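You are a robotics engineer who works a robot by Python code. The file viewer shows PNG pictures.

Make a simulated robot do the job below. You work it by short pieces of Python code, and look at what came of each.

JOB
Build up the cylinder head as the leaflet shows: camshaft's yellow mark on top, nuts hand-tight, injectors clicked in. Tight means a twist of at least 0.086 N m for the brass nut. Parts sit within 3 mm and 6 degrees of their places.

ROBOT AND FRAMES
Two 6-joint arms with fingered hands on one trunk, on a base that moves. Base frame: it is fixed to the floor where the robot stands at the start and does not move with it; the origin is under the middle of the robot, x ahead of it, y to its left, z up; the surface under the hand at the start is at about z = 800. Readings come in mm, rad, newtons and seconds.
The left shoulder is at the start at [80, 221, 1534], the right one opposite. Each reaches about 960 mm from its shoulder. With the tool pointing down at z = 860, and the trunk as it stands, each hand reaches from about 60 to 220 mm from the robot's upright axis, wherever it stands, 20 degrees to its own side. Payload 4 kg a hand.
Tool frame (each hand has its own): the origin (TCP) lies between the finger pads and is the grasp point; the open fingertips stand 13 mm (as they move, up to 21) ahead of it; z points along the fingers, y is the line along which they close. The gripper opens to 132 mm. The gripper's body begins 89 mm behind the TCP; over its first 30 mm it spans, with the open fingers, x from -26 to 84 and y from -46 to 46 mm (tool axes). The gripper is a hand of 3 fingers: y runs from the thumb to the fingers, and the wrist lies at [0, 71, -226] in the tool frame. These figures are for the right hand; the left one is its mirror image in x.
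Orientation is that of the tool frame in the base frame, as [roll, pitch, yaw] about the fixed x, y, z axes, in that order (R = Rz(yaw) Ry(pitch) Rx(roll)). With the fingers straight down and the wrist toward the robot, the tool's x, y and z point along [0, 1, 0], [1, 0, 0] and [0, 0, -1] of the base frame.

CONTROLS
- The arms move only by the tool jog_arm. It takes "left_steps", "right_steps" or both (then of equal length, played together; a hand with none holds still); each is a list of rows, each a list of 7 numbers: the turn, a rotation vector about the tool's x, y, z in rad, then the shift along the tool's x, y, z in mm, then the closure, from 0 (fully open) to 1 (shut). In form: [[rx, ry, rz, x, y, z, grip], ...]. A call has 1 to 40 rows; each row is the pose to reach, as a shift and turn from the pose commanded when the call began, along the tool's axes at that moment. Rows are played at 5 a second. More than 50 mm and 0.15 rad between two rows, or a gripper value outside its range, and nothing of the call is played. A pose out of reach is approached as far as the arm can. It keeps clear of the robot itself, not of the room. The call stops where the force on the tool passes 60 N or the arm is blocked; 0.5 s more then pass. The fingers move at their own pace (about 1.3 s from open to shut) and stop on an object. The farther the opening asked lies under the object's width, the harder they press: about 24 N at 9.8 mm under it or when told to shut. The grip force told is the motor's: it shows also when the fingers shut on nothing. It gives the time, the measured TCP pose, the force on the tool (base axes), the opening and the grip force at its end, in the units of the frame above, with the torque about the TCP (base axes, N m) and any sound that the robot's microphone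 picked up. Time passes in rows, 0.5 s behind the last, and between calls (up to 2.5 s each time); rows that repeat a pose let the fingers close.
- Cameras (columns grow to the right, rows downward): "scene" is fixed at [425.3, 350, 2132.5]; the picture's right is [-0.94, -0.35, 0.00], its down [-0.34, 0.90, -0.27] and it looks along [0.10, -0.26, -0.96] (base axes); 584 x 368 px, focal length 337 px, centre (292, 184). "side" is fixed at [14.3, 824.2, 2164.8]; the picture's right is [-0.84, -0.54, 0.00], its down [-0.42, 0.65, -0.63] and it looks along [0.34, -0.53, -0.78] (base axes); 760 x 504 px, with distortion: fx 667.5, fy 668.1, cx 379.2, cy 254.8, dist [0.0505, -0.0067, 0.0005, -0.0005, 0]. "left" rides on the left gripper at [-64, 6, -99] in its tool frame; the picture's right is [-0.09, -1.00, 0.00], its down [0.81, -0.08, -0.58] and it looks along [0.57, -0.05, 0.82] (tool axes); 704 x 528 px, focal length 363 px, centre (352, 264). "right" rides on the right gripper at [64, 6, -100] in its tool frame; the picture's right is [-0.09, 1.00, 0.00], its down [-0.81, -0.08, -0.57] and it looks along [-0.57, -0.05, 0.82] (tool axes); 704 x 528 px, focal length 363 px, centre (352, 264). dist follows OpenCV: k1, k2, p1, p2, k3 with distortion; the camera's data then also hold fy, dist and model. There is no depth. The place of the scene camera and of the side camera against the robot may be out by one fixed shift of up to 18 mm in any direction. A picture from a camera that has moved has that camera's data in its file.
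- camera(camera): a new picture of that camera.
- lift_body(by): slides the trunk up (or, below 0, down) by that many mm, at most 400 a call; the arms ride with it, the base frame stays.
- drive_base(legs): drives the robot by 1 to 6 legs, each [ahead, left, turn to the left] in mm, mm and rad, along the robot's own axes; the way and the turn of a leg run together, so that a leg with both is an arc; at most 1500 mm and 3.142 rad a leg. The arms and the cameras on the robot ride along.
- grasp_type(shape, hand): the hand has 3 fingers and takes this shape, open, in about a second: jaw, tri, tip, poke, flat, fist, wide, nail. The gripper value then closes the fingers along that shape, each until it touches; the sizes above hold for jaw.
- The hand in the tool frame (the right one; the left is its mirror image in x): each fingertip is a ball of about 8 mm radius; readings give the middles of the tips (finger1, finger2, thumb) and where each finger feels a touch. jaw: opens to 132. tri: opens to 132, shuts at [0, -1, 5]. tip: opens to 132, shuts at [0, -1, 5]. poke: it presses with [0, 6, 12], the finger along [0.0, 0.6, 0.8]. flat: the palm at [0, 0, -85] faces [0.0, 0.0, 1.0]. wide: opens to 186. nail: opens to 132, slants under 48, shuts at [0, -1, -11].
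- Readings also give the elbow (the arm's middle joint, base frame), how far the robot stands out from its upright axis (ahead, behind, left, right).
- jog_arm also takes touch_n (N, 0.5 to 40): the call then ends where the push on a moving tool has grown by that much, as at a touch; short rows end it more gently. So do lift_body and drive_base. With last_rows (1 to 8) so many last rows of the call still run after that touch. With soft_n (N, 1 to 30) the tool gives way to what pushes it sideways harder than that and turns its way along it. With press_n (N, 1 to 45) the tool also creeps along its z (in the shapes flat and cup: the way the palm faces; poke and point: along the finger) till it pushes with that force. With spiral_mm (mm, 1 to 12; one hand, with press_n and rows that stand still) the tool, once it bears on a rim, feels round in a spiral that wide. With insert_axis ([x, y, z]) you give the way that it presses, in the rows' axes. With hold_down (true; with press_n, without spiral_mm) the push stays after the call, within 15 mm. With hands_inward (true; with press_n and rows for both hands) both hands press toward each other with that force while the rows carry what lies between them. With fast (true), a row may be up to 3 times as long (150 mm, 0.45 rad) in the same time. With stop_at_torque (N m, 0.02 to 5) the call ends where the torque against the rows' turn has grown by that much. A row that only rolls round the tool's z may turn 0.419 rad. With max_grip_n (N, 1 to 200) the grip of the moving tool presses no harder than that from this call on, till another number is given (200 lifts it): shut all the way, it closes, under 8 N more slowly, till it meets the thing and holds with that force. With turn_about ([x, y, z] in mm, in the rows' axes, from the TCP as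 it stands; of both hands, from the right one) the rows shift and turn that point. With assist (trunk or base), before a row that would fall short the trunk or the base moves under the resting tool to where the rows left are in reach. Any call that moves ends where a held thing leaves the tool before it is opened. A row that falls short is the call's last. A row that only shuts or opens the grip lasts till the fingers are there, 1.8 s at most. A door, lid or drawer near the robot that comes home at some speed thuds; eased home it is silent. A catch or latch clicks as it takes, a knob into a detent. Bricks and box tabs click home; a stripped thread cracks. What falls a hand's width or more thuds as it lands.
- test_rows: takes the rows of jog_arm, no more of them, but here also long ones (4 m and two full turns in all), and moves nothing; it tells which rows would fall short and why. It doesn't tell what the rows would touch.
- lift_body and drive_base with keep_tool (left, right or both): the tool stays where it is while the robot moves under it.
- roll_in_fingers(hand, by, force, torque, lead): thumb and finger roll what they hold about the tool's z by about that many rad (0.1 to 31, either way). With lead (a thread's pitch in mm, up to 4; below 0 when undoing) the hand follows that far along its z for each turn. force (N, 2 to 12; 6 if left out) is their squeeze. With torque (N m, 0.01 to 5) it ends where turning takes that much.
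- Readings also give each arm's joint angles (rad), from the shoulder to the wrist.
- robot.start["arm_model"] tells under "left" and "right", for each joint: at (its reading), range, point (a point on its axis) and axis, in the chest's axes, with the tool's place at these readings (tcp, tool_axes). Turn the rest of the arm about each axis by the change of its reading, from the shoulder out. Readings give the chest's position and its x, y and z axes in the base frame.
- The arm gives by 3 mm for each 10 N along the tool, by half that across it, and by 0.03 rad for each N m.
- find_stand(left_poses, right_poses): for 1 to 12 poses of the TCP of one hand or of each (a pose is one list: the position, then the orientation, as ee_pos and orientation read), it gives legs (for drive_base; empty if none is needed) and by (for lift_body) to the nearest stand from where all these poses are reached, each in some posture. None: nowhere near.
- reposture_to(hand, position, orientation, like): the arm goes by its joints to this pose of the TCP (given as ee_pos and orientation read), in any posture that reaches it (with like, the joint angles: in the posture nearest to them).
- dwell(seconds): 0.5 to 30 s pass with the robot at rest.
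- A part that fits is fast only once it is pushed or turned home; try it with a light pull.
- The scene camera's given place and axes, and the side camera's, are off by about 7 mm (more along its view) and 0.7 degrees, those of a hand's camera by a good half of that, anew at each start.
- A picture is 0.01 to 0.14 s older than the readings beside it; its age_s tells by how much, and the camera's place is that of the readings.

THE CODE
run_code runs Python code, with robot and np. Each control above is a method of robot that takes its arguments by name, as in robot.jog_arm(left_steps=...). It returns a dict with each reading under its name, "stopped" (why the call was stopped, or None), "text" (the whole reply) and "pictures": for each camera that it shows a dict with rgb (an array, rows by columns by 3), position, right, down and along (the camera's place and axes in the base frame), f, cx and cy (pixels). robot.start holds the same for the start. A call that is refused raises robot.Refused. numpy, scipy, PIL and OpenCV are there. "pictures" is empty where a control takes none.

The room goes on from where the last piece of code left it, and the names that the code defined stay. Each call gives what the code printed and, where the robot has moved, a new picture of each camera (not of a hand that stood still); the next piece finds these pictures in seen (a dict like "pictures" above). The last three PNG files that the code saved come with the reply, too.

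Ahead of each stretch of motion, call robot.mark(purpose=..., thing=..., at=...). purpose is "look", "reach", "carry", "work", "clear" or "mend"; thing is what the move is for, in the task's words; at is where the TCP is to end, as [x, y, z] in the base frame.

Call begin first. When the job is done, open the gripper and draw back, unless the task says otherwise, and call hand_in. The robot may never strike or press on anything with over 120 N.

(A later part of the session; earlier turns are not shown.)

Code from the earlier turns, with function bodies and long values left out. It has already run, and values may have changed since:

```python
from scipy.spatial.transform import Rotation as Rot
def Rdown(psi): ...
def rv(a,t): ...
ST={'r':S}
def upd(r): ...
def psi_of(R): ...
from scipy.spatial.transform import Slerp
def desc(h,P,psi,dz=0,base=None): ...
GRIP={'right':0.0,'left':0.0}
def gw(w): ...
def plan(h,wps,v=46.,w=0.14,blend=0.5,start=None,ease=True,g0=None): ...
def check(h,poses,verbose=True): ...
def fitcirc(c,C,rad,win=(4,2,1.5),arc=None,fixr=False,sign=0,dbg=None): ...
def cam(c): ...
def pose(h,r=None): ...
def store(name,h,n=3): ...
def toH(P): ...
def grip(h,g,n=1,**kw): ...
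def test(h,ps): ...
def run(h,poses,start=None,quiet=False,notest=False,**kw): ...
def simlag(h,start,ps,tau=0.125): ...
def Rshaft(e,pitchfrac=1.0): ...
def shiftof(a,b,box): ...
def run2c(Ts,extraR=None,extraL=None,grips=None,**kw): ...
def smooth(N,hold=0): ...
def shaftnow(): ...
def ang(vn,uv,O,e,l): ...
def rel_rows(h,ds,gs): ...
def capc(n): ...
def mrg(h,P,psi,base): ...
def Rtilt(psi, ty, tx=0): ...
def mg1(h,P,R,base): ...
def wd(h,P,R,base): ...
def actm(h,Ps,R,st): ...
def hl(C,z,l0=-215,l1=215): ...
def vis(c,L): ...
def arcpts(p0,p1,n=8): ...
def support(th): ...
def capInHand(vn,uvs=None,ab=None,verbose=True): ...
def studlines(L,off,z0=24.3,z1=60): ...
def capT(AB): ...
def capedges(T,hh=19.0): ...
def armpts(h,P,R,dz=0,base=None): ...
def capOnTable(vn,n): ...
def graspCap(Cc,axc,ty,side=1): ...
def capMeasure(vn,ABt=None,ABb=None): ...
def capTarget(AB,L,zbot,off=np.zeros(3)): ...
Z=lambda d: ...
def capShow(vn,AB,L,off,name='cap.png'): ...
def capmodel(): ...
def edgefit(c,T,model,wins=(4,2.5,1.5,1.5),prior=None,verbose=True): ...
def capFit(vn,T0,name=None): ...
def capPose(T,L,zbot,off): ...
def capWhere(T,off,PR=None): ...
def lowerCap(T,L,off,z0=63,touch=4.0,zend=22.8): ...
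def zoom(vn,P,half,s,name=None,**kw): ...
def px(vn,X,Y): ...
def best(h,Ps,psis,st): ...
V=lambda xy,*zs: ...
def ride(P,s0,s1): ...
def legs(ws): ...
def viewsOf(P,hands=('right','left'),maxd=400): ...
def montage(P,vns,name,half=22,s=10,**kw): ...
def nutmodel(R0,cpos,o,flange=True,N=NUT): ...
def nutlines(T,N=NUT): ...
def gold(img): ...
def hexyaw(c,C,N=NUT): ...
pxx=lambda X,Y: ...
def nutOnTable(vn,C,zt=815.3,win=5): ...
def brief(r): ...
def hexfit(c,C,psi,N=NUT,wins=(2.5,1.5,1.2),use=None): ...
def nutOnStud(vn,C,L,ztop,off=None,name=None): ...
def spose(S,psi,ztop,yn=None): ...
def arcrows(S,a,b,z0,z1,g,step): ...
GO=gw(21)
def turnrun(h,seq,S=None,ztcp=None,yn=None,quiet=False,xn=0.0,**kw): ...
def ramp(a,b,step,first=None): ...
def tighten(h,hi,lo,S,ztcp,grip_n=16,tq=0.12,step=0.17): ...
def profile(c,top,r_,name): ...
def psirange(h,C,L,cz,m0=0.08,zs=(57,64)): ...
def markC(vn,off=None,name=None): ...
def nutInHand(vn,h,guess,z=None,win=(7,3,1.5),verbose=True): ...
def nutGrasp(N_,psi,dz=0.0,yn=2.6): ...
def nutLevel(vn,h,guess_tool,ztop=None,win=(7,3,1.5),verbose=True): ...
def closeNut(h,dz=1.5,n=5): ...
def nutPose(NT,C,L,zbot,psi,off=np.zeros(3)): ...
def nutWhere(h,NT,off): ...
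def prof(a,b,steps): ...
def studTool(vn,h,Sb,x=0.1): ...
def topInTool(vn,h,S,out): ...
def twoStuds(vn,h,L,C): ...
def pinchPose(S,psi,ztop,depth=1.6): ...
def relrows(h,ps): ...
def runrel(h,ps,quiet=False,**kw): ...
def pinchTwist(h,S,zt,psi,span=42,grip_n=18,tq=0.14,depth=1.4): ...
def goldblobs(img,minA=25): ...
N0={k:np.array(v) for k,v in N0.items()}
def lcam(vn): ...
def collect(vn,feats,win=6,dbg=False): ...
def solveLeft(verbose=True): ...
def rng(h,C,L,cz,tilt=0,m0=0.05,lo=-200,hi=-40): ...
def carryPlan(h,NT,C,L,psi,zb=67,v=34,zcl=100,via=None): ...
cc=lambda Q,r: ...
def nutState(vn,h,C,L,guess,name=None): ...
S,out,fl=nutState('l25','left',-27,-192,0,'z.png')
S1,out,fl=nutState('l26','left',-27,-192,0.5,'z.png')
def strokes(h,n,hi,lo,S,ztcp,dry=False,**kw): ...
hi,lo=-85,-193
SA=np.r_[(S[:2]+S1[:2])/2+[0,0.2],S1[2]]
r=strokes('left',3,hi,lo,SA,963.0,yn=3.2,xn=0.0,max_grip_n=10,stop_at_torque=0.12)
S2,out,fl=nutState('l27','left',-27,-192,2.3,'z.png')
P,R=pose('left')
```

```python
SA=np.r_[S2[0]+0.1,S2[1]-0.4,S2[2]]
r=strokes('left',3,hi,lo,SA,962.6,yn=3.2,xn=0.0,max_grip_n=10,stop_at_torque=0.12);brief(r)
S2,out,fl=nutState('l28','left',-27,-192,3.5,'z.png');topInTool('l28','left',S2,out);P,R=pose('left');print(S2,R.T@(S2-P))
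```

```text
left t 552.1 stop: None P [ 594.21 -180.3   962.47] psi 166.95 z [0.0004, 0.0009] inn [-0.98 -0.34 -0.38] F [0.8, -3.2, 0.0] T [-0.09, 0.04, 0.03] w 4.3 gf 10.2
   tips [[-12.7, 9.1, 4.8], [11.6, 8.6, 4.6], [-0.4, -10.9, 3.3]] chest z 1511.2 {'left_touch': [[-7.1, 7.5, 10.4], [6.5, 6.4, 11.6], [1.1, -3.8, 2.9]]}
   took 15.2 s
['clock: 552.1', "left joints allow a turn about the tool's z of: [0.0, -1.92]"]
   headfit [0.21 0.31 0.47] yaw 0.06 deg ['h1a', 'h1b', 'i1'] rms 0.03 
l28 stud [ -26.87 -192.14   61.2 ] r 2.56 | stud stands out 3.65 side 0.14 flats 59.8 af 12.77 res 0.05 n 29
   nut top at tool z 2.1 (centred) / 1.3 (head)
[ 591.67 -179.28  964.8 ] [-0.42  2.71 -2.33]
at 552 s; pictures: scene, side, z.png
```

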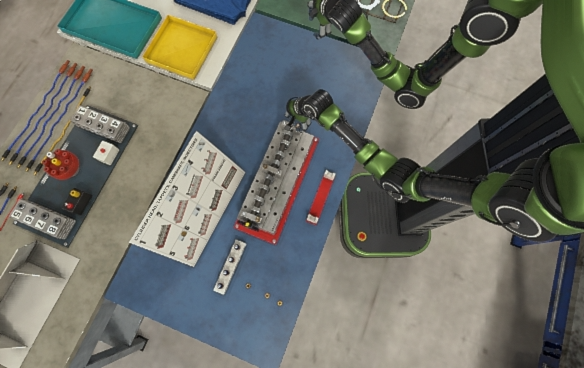

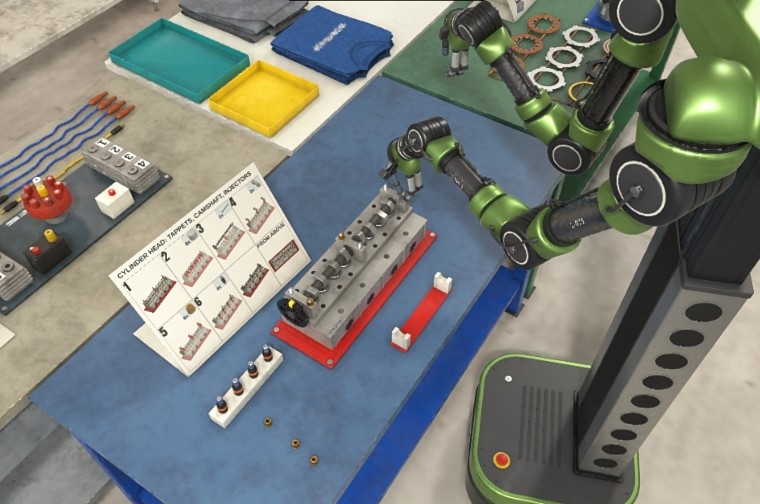

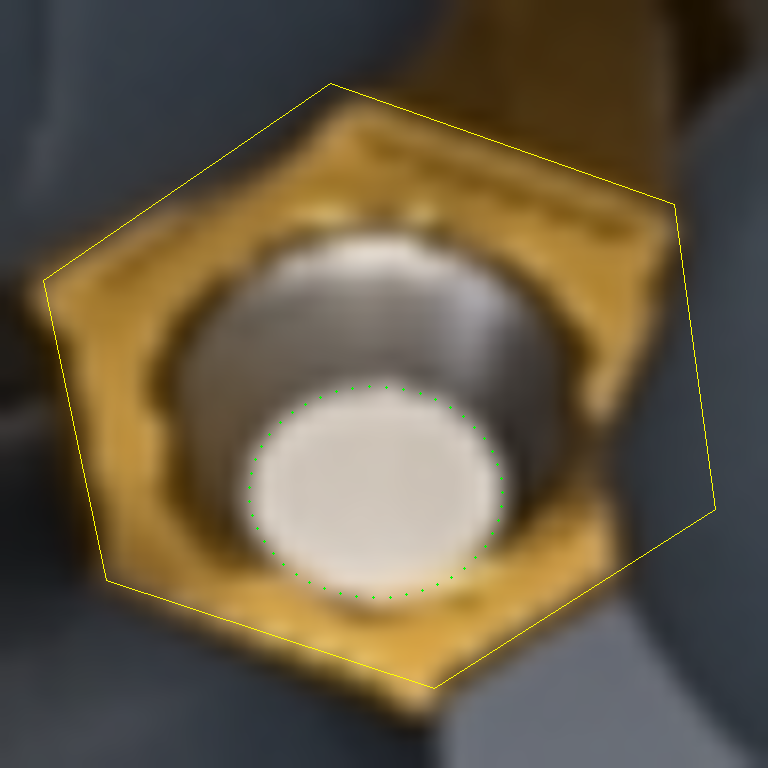

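```python
SA=np.r_[S2[0]-0.2,S2[1]-0.3,S2[2]]
r=strokes('left',3,hi,lo,SA,961.4,yn=3.1,xn=0.0,max_grip_n=10,stop_at_torque=0.12);brief(r)
S2,out,fl=nutState('l29','left',-27,-192,4.8,'z.png');topInTool('l29','left',S2,out);P,R=pose('left');print(S2,R.T@(S2-P))
```

```text
left t 567.1 stop: None P [ 594.81 -180.41  961.29] psi 166.98 z [0.0013, 0.0013] inn [ 0.92 -0.36 -0.32] F [0.6, -3.7, 0.7] T [-0.05, 0.04, 0.03] w 3.3 gf 9.7
   tips [[-12.7, 9.1, 4.8], [11.6, 8.6, 4.6], [0.1, -10.3, 2.7]] chest z 1511.2 {'left_touch': [[-7.1, 6.0, 7.1], [6.1, 7.1, 9.2], [0.9, -3.5, 2.1]]}
   took 15.0 s
['clock: 567.1', "left joints allow a turn about the tool's z of: [0.0, -1.745]"]
   headfit [ 0.1  -0.1   1.03] yaw 0.01 deg ['h1a', 'h1b', 'i1'] rms 0.02 
l29 stud [ -26.84 -192.11   61.2 ] r 2.52 | stud stands out 4.60 side 0.27 flats 54.9 af 12.83 res 0.08 n 33
   nut top at tool z 0.7 (centred) / 0.5 (head)
[ 591.6  -179.66  965.36] [-0.01  3.29 -4.07]
at 567 s; pictures: scene, side, z.png
```

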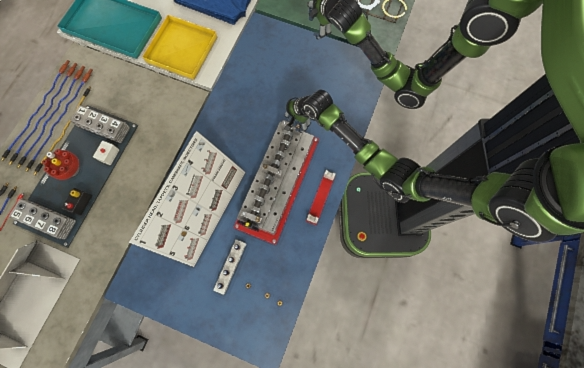

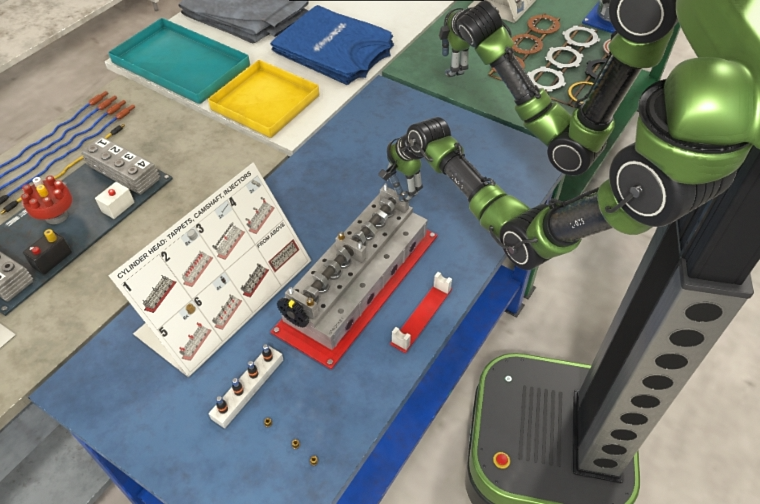

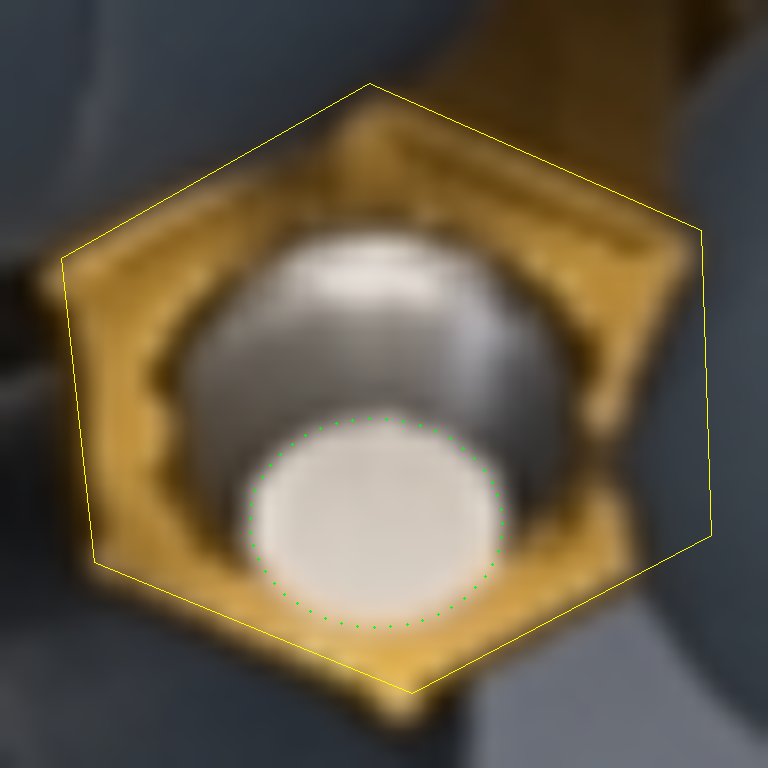

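```python
SA=np.r_[S2[0],S2[1]-0.3,S2[2]]
r=strokes('left',2,hi,lo,SA,961.2,yn=3.1,xn=0.0,max_grip_n=10,stop_at_torque=0.10);brief(r)
S2,out,fl=nutState('l30','left',-27,-192,5.4,'z.png');topInTool('l30','left',S2,out);P,R=pose('left');print(S2,R.T@(S2-P))
```

```text
left t 577.0 stop: None P [ 594.52 -180.97  961.04] psi 167.11 z [-0.0016, -0.0008] inn [-0.27 -0.91 -0.45] F [1.6, -3.8, -0.4] T [-0.02, -0.02, 0.01] w 2.3 gf 10.3
   tips [[-11.9, 10.6, 5.6], [11.6, 8.6, 4.6], [0.8, -9.7, 4.0]] chest z 1511.2 {'left_touch': [[-7.0, 8.0, 11.9], [6.8, 6.2, 12.9], [1.1, -3.6, 5.7]]}
   took 9.9 s
['clock: 577.0', "left joints allow a turn about the tool's z of: [0.0, -1.92]"]
   headfit [0.46 0.12 0.8 ] yaw -0.30 deg ['h1a', 'h1b', 'i1'] rms 0.09 
l30 stud [ -27.18 -192.46   61.2 ] r 2.65 | stud stands out 5.83 side 0.23 flats 56.8 af 12.76 res 0.07 n 29
   nut top at tool z 2.6 (centred) / 1.7 (head)
[ 591.6  -179.78  965.13] [-0.51  3.11 -4.09]
at 577 s; pictures: scene, side, z.png
```

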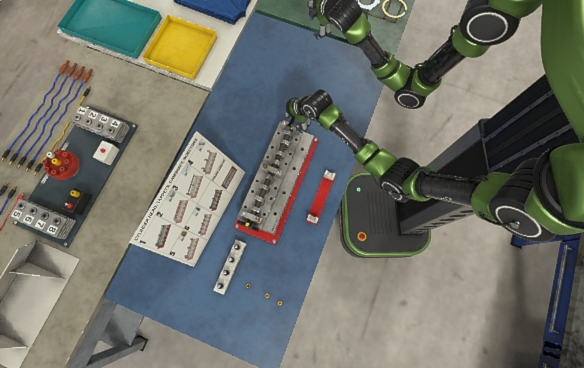

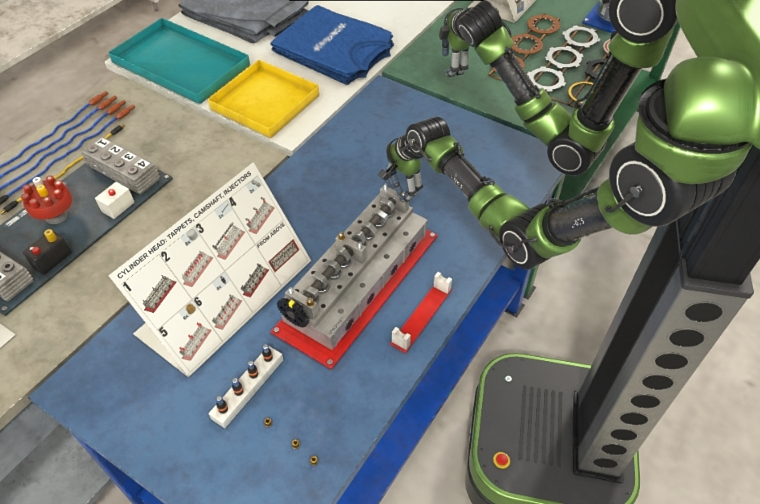

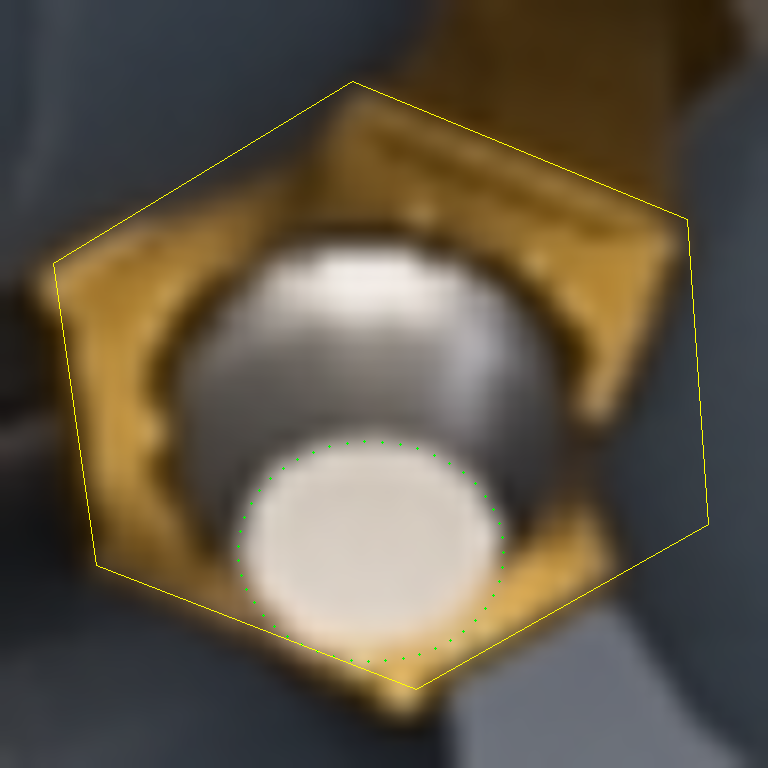

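```python
SA=np.r_[S2[0],S2[1]-0.3,S2[2]]
r=strokes('left',1,hi,lo,SA,960.8,yn=3.1,xn=0.0,max_grip_n=10,stop_at_torque=0.09);brief(r)
S2,out,fl=nutState('l31','left',-27,-192,5.6,'z.png');topInTool('l31','left',S2,out);P,R=pose('left');print(S2,R.T@(S2-P))
```

```text
left t 583.3 stop: None P [ 594.95 -180.72  960.64] psi 167.00 z [0.0003, 0.001] inn [ 0.92  0.18 -0.44] F [1.6, -1.5, 0.5] T [0.04, 0.0, 0.04] w 4.0 gf 10.1
   tips [[-12.3, 9.3, 4.2], [11.3, 8.4, 4.3], [0.8, -9.7, 4.0]] chest z 1511.3 {'left_touch': [[-6.9, 5.7, 6.9], [6.0, 7.1, 3.4], [1.7, -4.7, 4.0]]}
   took 6.3 s
['clock: 583.3', "left joints allow a turn about the tool's z of: [0.0, -1.745]"]
   headfit [ 0.   -0.57 -0.17] yaw -0.03 deg ['h1a', 'h1b', 'i1'] rms 0.05 
l31 stud [ -27.03 -192.2    61.2 ] r 2.57 | stud stands out 5.91 side 0.02 flats 2.9 af 12.92 res 0.06 n 20
   nut top at tool z 2.1 (centred) / 2.4 (head)
[ 591.3  -180.21  964.16] [ 0.32  3.67 -3.52]
at 583 s; pictures: scene, side, z.png
```

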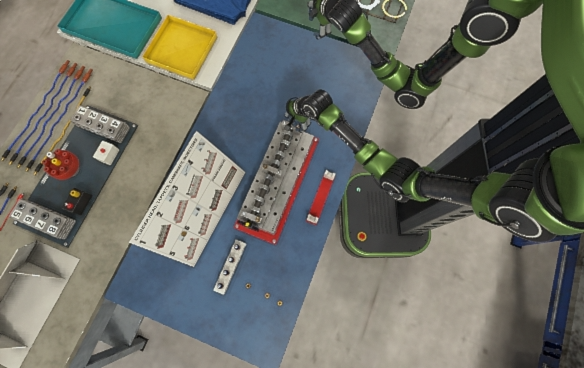

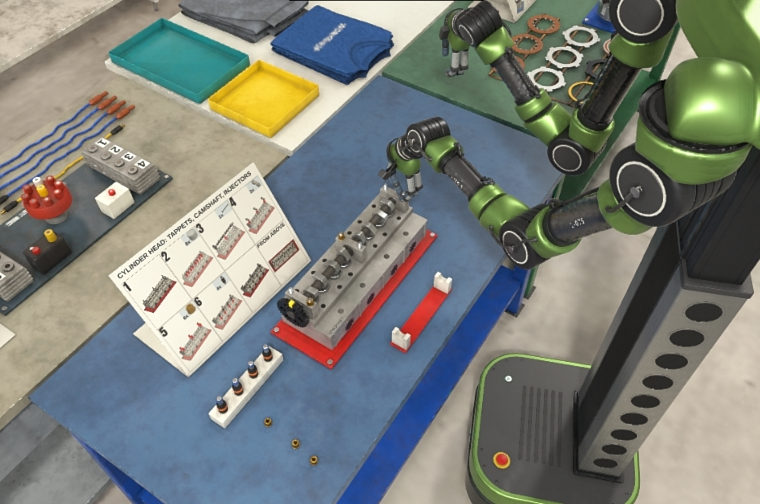

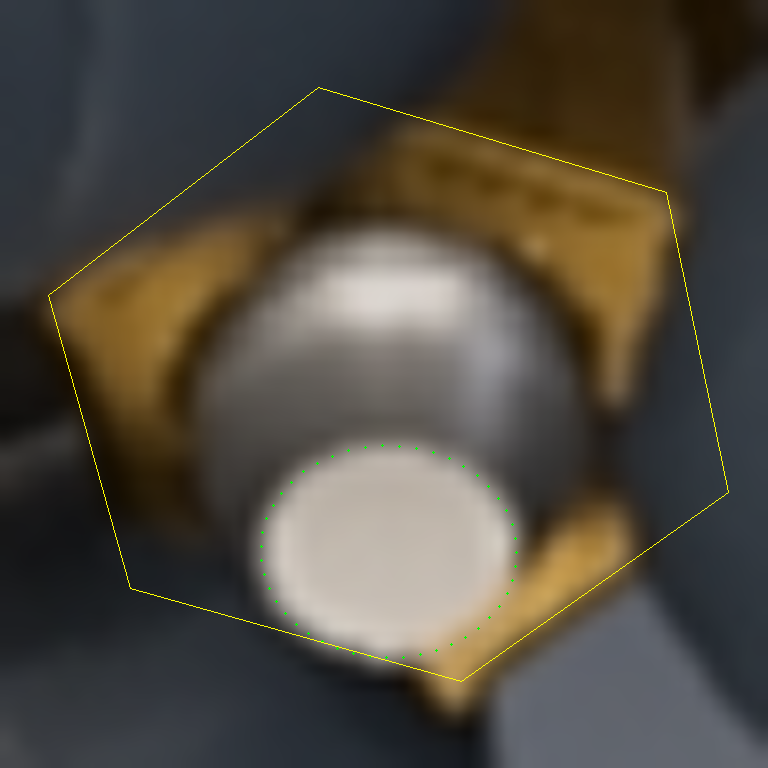

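```python
def toPinch(h,S,psi,out,depth=4.2,w=22):
    P,R=pose(h);Pn,Rn=pinchPose(S,psi,S[2]-out,depth)
    ps=[(P,R,gw(w))]+plan(h,[(Pn,Rn,gw(w))],w=0.145,g0=gw(w),ease=False)
    return ps
psi=-144;SA=np.r_[591.4,-180.0,964.5]
ps=toPinch('left',SA,psi,5.8)
for p in ps: print(np.round(p[1].T@(SA-[0,0,5.8]-p[0]),1),round(psi_of(p[1])))
robot.mark(purpose='work',thing='brass nut',at=[float(x) for x in ps[-1][0]])
r=runrel('left',ps);brief(r)
S2,out,fl=nutState('l32','left',-27,-192,5.8,'z.png');P,R=pose('left');print(S2,R.T@(S2-[0,0,out]-P))
```

```text
[0.1 3.6 1.9] 167
[0.4 2.3 2.3] 175
[1.  1.1 2.7] -177
[1.9 0.2 3.1] -169
[ 3.1 -0.4  3.5] -160
[ 4.5 -0.7  3.8] -152
[ 6.  -0.6  4.2] -144
left t 586.2 stop: None P [ 587.35 -174.99  962.67] psi -144.00 z [-0.0566, -0.0407] inn [-1.12  1.35 -0.91] F [0.4, 0.4, 0.1] T [0.01, -0.02, 0.03] w 22.1 gf 0.1
   tips [[-12.3, 19.0, 5.2], [11.9, 18.4, 4.6], [-0.1, -19.8, 4.2]] chest z 1511.3 {}
['clock: 586.2', "left joints allow a turn about the tool's z of: [0.873, -1.047]"]
   headfit [ 0.68 -0.91  0.84] yaw 0.22 deg ['h1a', 'h1b', 'h2a', 'i1'] rms 0.49 
l32 stud [ -27.05 -192.09   61.2 ] r 2.50 | stud stands out 5.30 side 0.03 flats 1.6 af 13.02 res 0.06 n 37
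[ 591.96 -180.45  965.17] [ 7.14 -0.71  2.76]
at 586 s; pictures: scene, left, side, z.png
```

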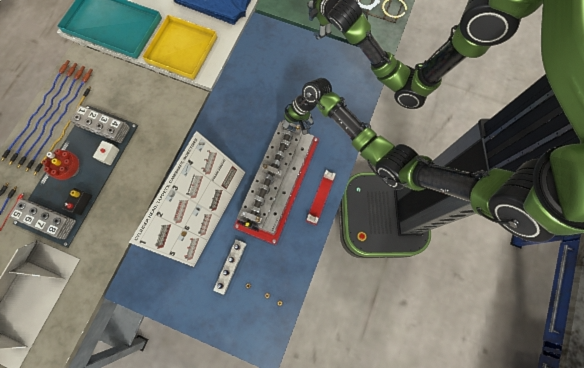

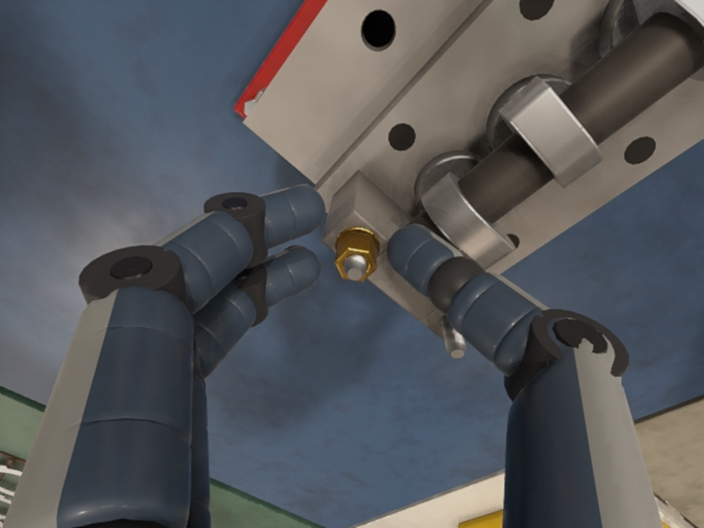

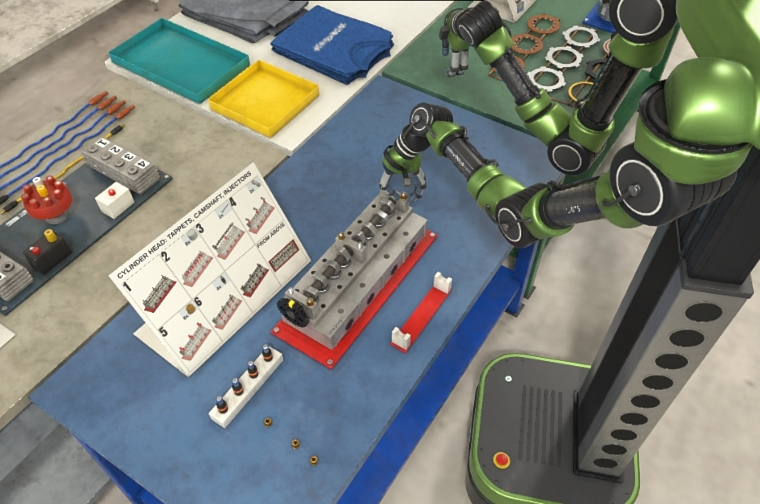

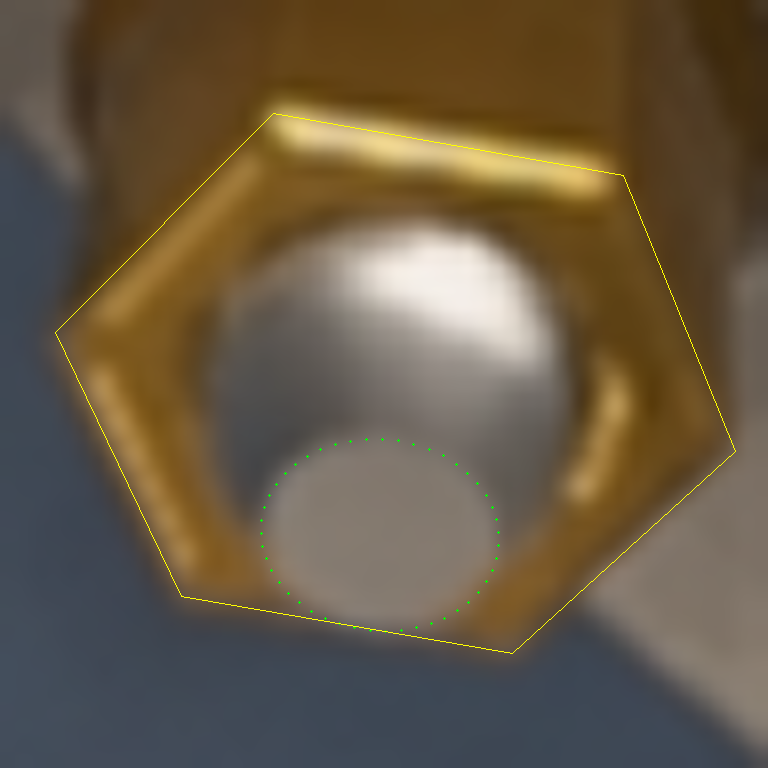

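```python
T0=np.array(ST['r']['left_ft_torque'])
r=pinchTwist('left',S2,S2[2]-5.5,-145);brief(r)
print('T',r['left_ft_torque'],'T0',T0)
S3,out,fl=nutState('l33','left',-27,-192,5.5,'z.png')
```

```text
left t 587.8 stop: None P [ 588.23 -175.28  961.14] psi -145.01 z [-0.0577, -0.0397] inn [-0.17  1.7   0.31] F [0.5, 1.1, 0.5] T [-0.03, -0.01, -0.03] w 5.5 gf 12.3
   tips [[-12.1, 0.8, 1.7], [11.9, 11.2, 4.9], [0.2, -11.2, 2.4]] chest z 1511.4 {'left_touch': [None, [8.2, 6.2, 5.0], [3.2, -4.7, 3.7]]}
left t 591.1 stop: stopped in row 8 (left hand): the torque grew by the amount asked; the commanded pose is now the measured one P [ 592.38 -173.63  960.62] psi -171.81 z [-0.0701, -0.0095] inn [ 0.24  0.54 -0.19] F [0.5, 0.3, 0.8] T [-0.01, 0.03, 0.12] w 4.4 gf 17.9
   tips [[-11.8, -1.3, 1.1], [11.9, 11.2, 4.9], [0.0, -10.0, 3.5]] chest z 1511.8 {'left_touch': [None, [8.0, 8.5, 5.5], [3.5, -5.1, 3.0]], 'stopped in row 8 (left hand)': 'the torque grew by the amount asked; the commanded pose is now the measured one'}
['clock: 591.1', "left joints allow a turn about the tool's z of: [0.349, -1.396]", 'stopped in row 8 (left hand): the torque grew by the amount asked; the commanded pose is now the measured one']
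T [-0.01, 0.03, 0.12] T0 [ 0.01 -0.02  0.03]
   headfit [ 1.03 -0.17  0.12] yaw -0.13 deg ['h1a', 'h1b', 'i1'] rms 0.08 
l33 stud [ -27.17 -192.35   61.2 ] r 2.54 | stud stands out 5.14 side 0.47 flats 44.3 af 12.96 res 0.06 n 14
at 591 s; pictures: scene, left, side, z.png
```

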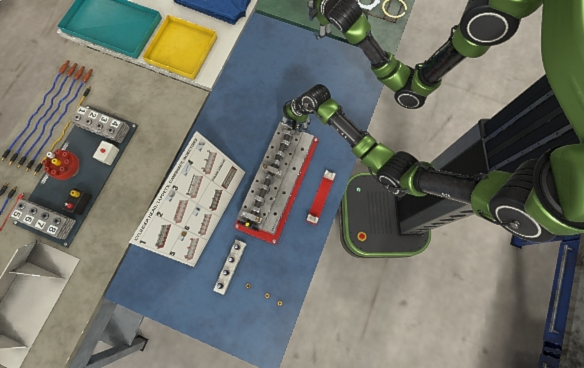

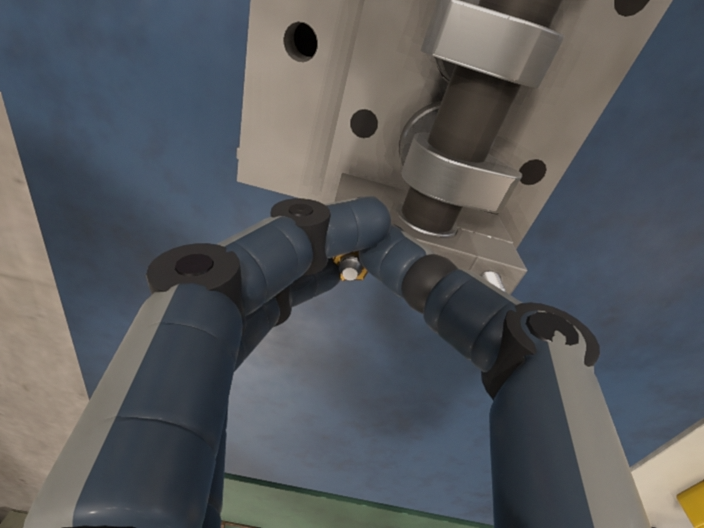

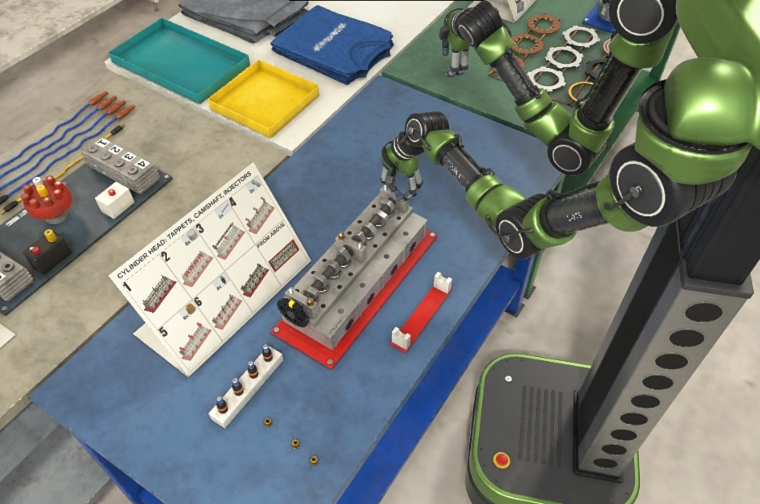

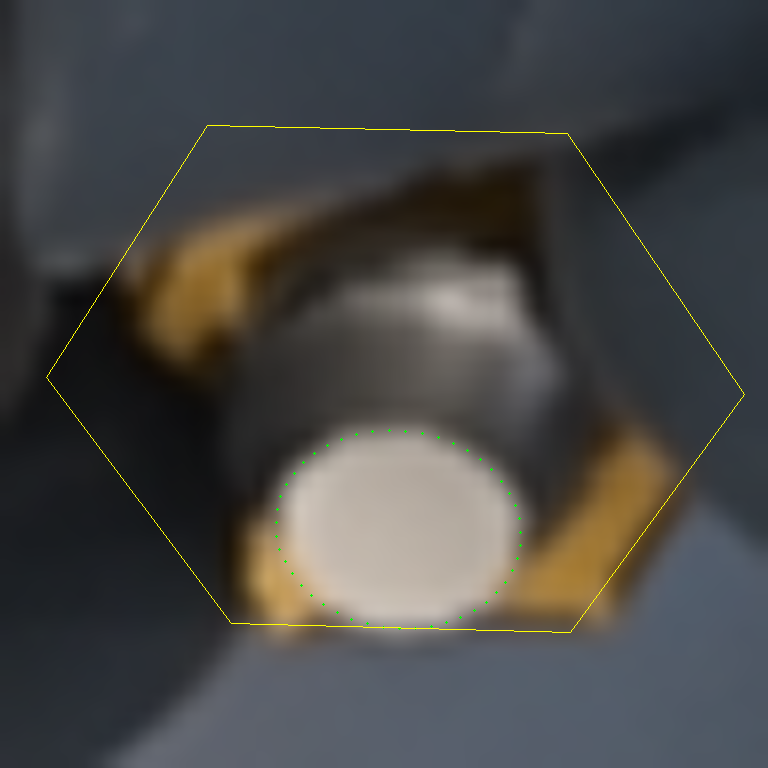

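```python
r=upd(robot.dwell(seconds=0.6));print([ (k,v) for k,v in r.items() if 'left' in k and ('ft' in k or 'mean' in k or 'touch' in k)]);brief(r)
```

```text
[('left_ee_pos', [591.5, -172.9, 959.6]), ('left_orientation', [3.067, -0.002, -1.424]), ('left_ft_force', [0.0, 0.3, -0.9]), ('left_mean force', [-0.07, -0.3, 0.02]), ('left_ft_torque', [-0.04, 0.03, 0.1]), ('left_grip_width', 4.4), ('left_grip_force', 17.4), ('left_shape', 'jaw'), ('left_fingertips', [[-11.8, -1.3, 1.1], [11.9, 11.2, 4.9], [0.0, -10.0, 3.5]]), ('left_touch', [None, [7.9, 7.8, 5.0], [3.0, -4.4, 3.2]]), ('left_joint angles', [-0.813, 0.494, 0.0, 1.168, -0.361, -1.141, -2.489]), ('left_elbow', [222.7, -35.0, 1197.8]), ('trunk travel left (down, up)', [-764.0, 76.0])]
['clock: 591.7']
at 592 s; pictures: scene, side
```

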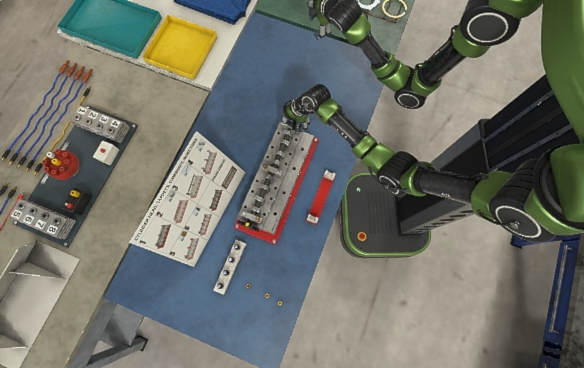

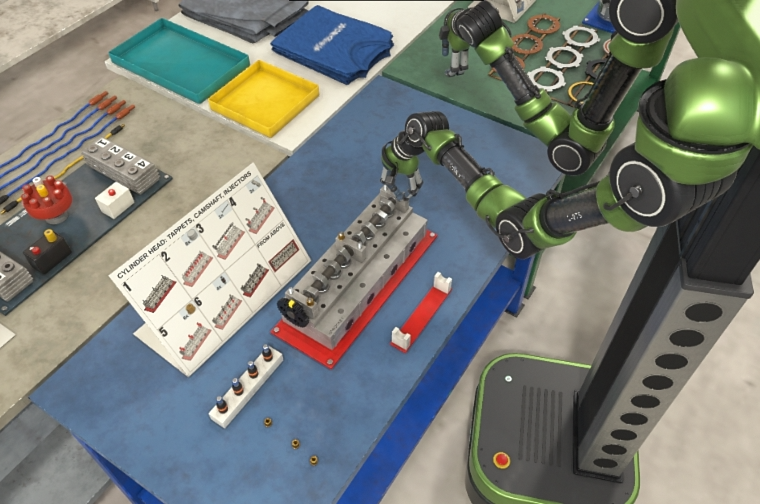

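```python
def twistMore(h,S,deg=7,tq=0.06,n=2):
    P1,R1=pose(h);ps=[]
    for a in np.arange(1,n+1)*deg/n:
        Zr=rv([0,0,1],-np.radians(a));Q=np.r_[S[:2],P1[2]];ps.append((Q+Zr@(P1-Q),Zr@R1,1.0))
    return runrel(h,ps,stop_at_torque=tq)
r=twistMore('left',S3,7,0.07);brief(r)
S3,out,fl=nutState('l34','left',-27,-192,5.5,'z.png')
```

```text
left t 592.7 stop: None P [ 593.06 -173.75  960.73] psi -178.79 z [-0.0708, -0.0012] inn [-0.36 -0.18  0.45] F [0.5, -0.9, 0.2] T [-0.01, 0.05, 0.15] w 4.0 gf 17.9
   tips [[-11.8, -1.3, 1.1], [11.7, 12.5, 6.1], [0.0, -10.0, 3.5]] chest z 1511.8 {'left_touch': [None, [8.4, 8.0, 4.8], [2.3, -4.9, 3.2]]}
['clock: 592.7', "left joints allow a turn about the tool's z of: [0.175, -1.396]"]
   headfit [ 0.42 -0.57 -0.1 ] yaw -0.13 deg ['h1a', 'h1b', 'i1'] rms 0.05 
l34 stud [ -26.99 -192.27   61.2 ] r 2.56 | stud stands out 5.25 side 0.19 flats 44.3 af 12.48 res 0.04 n 15
at 593 s; pictures: scene, left, side, z.png
```

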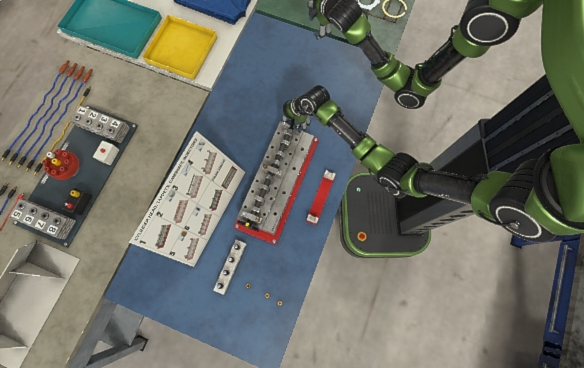

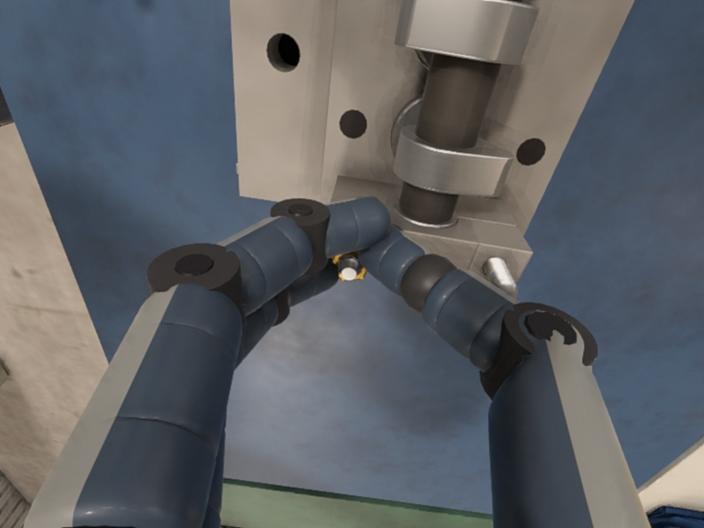

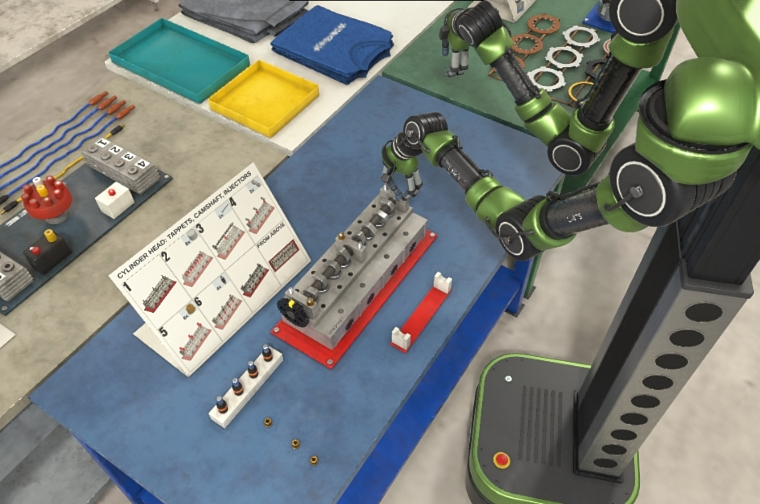

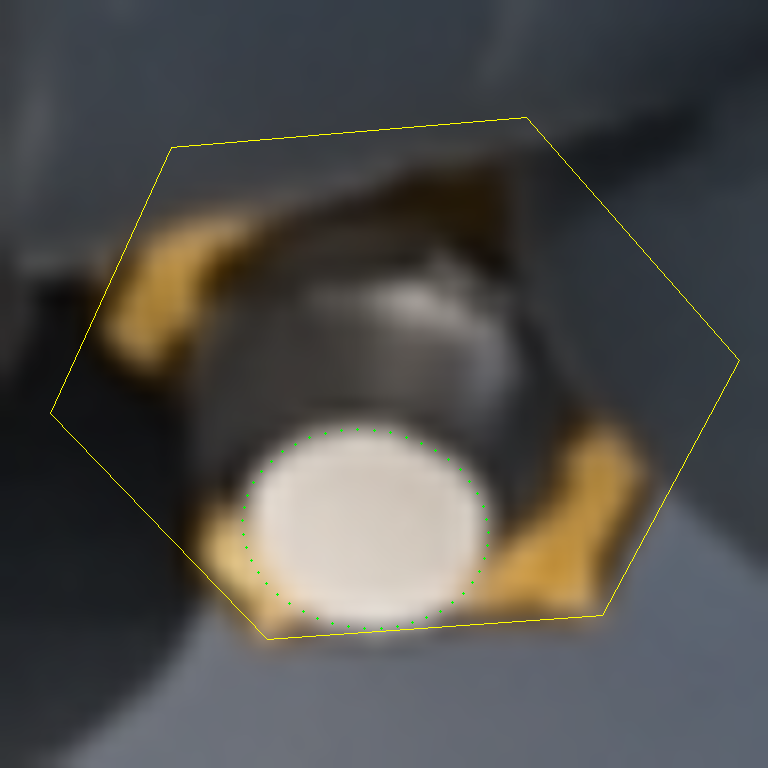

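```python
def nutSeen(vn,G):
    c=cam(vn);f=fitcirc(c,np.r_[G[:2],814.6],4.3,win=(9,3,1.5),sign=1);return f[0],round(f[1],2),round(f[2],2),hexyaw(c,f[0])
for k in('nutB','nutC'): print(k,nutSeen('l21',N0[k]))
NB=nutSeen('l21',N0['nutB'])[0];NB[:2]=(NB[:2]+N0['nutB'][:2])/2
def leaveTo(h,Pn,Rn,w=23,ztr=1012,W=((0.08,0),(0.72,0),(0.97,-1)),v=46):
    P,R=pose(h);sl=Slerp([0,1],Rot.from_matrix([R,Rn]))
    ps=[(P,R,gw(w)),(P+[0,0,14],R,gw(w))]
    wps=[(np.r_[(P+(Pn-P)*u)[:2],ztr if k==0 else Pn[2]+55],sl(u).as_matrix(),gw(w)) for u,k in W]+[(Pn,Rn,gw(w))]
    return ps+plan(h,wps,v=v,start=ps[-1][:2],g0=gw(w))
Pn,Rn=nutGrasp(NB,-110.5,19);ps=leaveTo('left',Pn,Rn)
for p in ps: print(np.round(p[0]),np.round(toH(p[0])),round(psi_of(p[1])))
check('left',ps);test('left',ps)
```

```text
nutB (array([426.14, 447.92, 814.6 ]), np.float64(4.2), 0.11, np.float64(10.0))
nutC (array([479.54, 439.37, 814.6 ]), np.float64(4.05), 0.15, np.float64(38.0))
[ 593. -174.  961.] [ -25. -186.   58.] -179
[ 593. -174.  975.] [ -25. -186.   72.] -179
[ 588. -153.  990.] [ -31. -166.   87.] -177
[ 578. -117. 1008.] [ -42. -130.  105.] -173
[ 567.  -76. 1012.] [-53. -89. 109.] -168
[ 556.  -34. 1012.] [-65. -48. 109.] -164
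[ 545.    8. 1012.] [-77.  -6. 109.] -159
[ 534.   50. 1012.] [-89.  36. 109.] -154
[ 523.   92. 1012.] [-101.   78.  109.] -150
[ 511.  134. 1012.] [-113.  119.  109.] -145
[ 500.  176. 1012.] [-125.  161.  109.] -141
[ 489.  218. 1012.] [-137.  203.  109.] -136
[ 478.  259. 1010.] [-149.  244.  107.] -131
[468. 296. 995.] [-160.  281.   92.] -127
[459. 330. 969.] [-169.  314.   66.] -124
[450. 363. 943.] [-179.  348.   40.] -120
[442. 396. 917.] [-188.  381.   14.] -116
[434. 426. 888.] [-197.  411.  -15.] -113
[429. 445. 850.] [-202.  429.  -53.] -111
[427. 451. 834.] [-204.  435.  -69.] -110
20 rows; min margin 0.30 j6 at row 12; elbow min 1149; max joint step 0.20
at 593 s; pictures: scene, side
```

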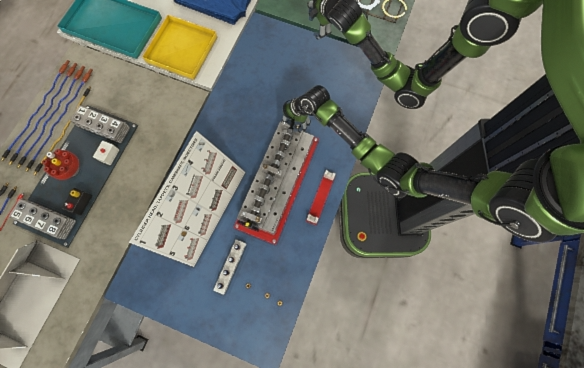

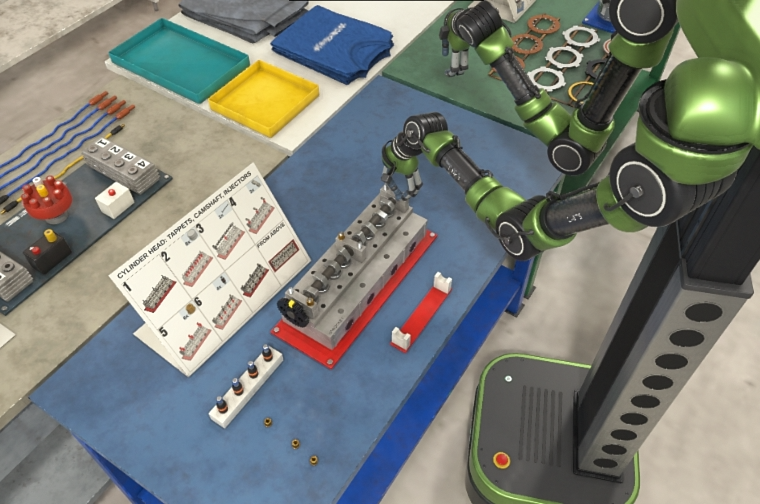

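```python
def leave(h,ps,thing,nxt):
    robot.mark(purpose='clear',thing=thing,at=[float(x) for x in ps[1][0]])
    r=grip(h,ps[0][2])
    robot.mark(purpose='reach',thing=nxt,at=[float(x) for x in ps[-1][0]])
    return run(h,ps[1:])
r=leave('left',ps,'brass nut','brass nut');print(r['stopped'])
store('l35','left');q=nutSeen('l35',NB);print(q);nutLevel('l35','left',(0,3.9,19),814.6)
```

```text
left t 594.0 stop: None P [ 593.05 -173.69  960.92] psi -178.81 z [-0.0704, -0.0012] inn [-0.09  0.38  1.28] F [0.4, -0.1, 0.7] T [-0.01, -0.01, -0.04] w 23.6 gf 0.0
   tips [[-12.5, 18.7, 4.6], [12.0, 20.0, 4.0], [0.6, -21.0, 3.6]] chest z 1511.8 {'left_mean force': [-0.17, 0.09, 0.22], 'left_touch': [None, None, [1.9, -21.6, 14.0]], 'right_mean force': [0.1, 0.09, -0.19]}
left t 599.2 stop: None P [427.73 450.75 832.73] psi -110.39 z [-0.0259, -0.0679] inn [ 0.66  0.21 -1.67] F [-0.5, 1.3, -0.2] T [0.06, -0.02, 0.02] w 23.6 gf 0.1
   tips [[-11.4, 18.0, 4.7], [12.0, 20.0, 4.0], [0.6, -21.0, 3.6]] chest z 1511.7 {}
None
(array([425.66, 448.16, 814.6 ]), np.float64(4.08), 0.14, np.float64(10.0))
l35 nut hole in tool [-1.02  1.81 18.31] [4.08, 0.13, 72.0]
at 599 s; pictures: scene, left, side
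```

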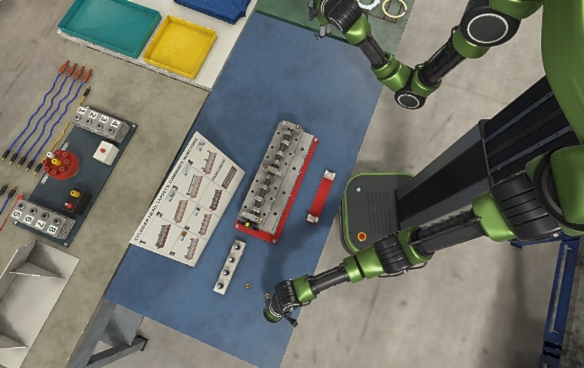

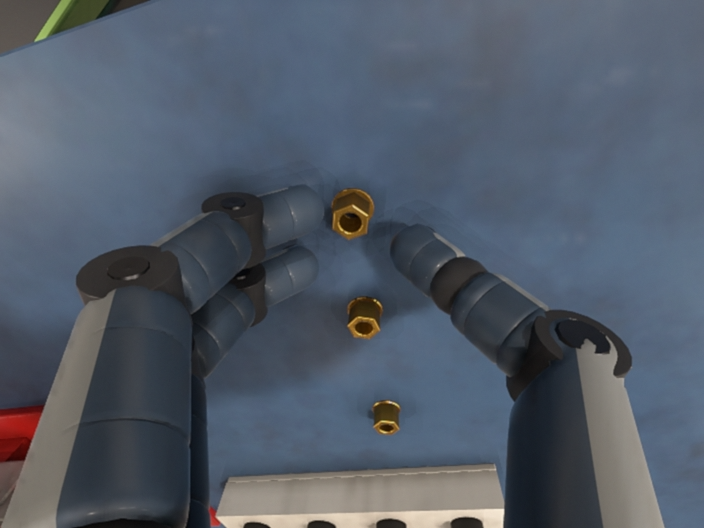

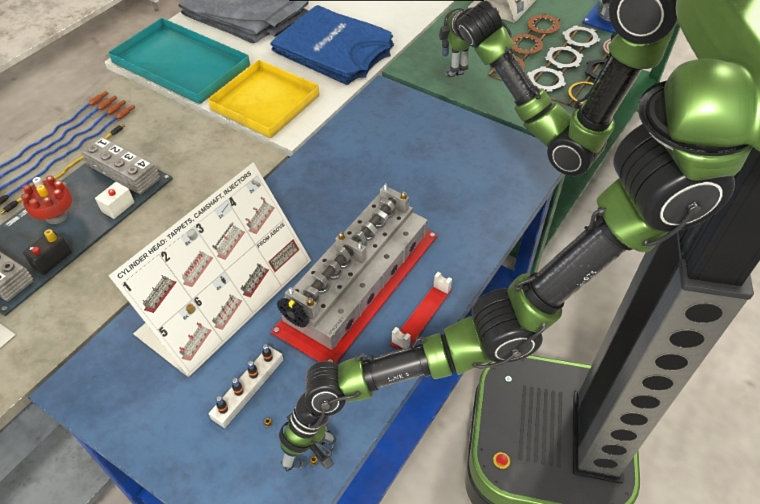

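```python
def pickNut(h,N_,psi,vn,yn=3.1):
    robot.mark(purpose='reach',thing='brass nut',at=[float(x) for x in nutGrasp(N_,psi,0,yn)[0]])
    ps=[nutGrasp(N_,psi,dz,yn)+(gw(23),) for dz in (14,9,5,2,0,-1.2,-2.5)]
    r=runrel(h,ps,touch_n=2);print(r['stopped'])
    store(vn,h);t=nutLevel(vn,h,(0,yn,0),N_[2])
    return r,t
NB=q[0].copy()
r,t=pickNut('left',NB,-110.2,'l36')
if r['stopped'] and abs(t[0])<1.3 and 1.5<t[1]<4.8 and t[2]<2.2:
    r=closeNut('left');store('l37','left');t=nutLevel('l37','left',(0,4.5,0.8));zoom('l37',NB,70,6,'z.png')
```

```text
left t 601.2 stop: stopped in row 7 (left hand): the force on the tool changed by as much as was asked; the commanded pose now lies on the row's line, as far along as the tool got P [426.94 451.23 814.92] psi -110.26 z [-0.0245, -0.0664] inn [1.33 0.95 1.04] F [0.3, 0.6, 0.4] T [0.03, -0.01, -0.01] w 23.5 gf 0.1
   tips [[-11.4, 18.0, 4.7], [12.0, 20.0, 4.0], [-0.5, -19.6, 3.3]] chest z 1511.7 {'left_touch': [None, None, [0.1, -21.9, 13.8]], 'stopped in row 7 (left hand)': "the force on the tool changed by as much as was asked; the commanded pose now lies on the row's line, as far along as the tool got"}
stopped in row 7 (left hand): the force on the tool changed by as much as was asked; the commanded pose now lies on the row's line, as far along as the tool got
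l36 nut hole in tool [-0.62  3.04  0.53] [4.05, 0.13, 71.0]
left t 603.2 stop: None P [426.94 451.22 813.59] psi -110.29 z [-0.0248, -0.0672] inn [-0.   -0.03  0.67] F [0.9, 0.8, 0.3] T [0.01, -0.01, -0.01] w 10.5 gf 5.3
   tips [[-12.2, 10.1, 3.5], [12.5, 10.3, 3.8], [0.2, -11.1, 2.2]] chest z 1511.7 {'left_touch': [[-5.7, 7.8, 4.3], [6.6, 7.2, 3.9], [0.4, -3.2, 3.6]]}
l37 nut hole in tool [-0.08  3.41  0.72] [4.16, 0.18, 72.0]
at 603 s; pictures: scene, left, side, z.png
```

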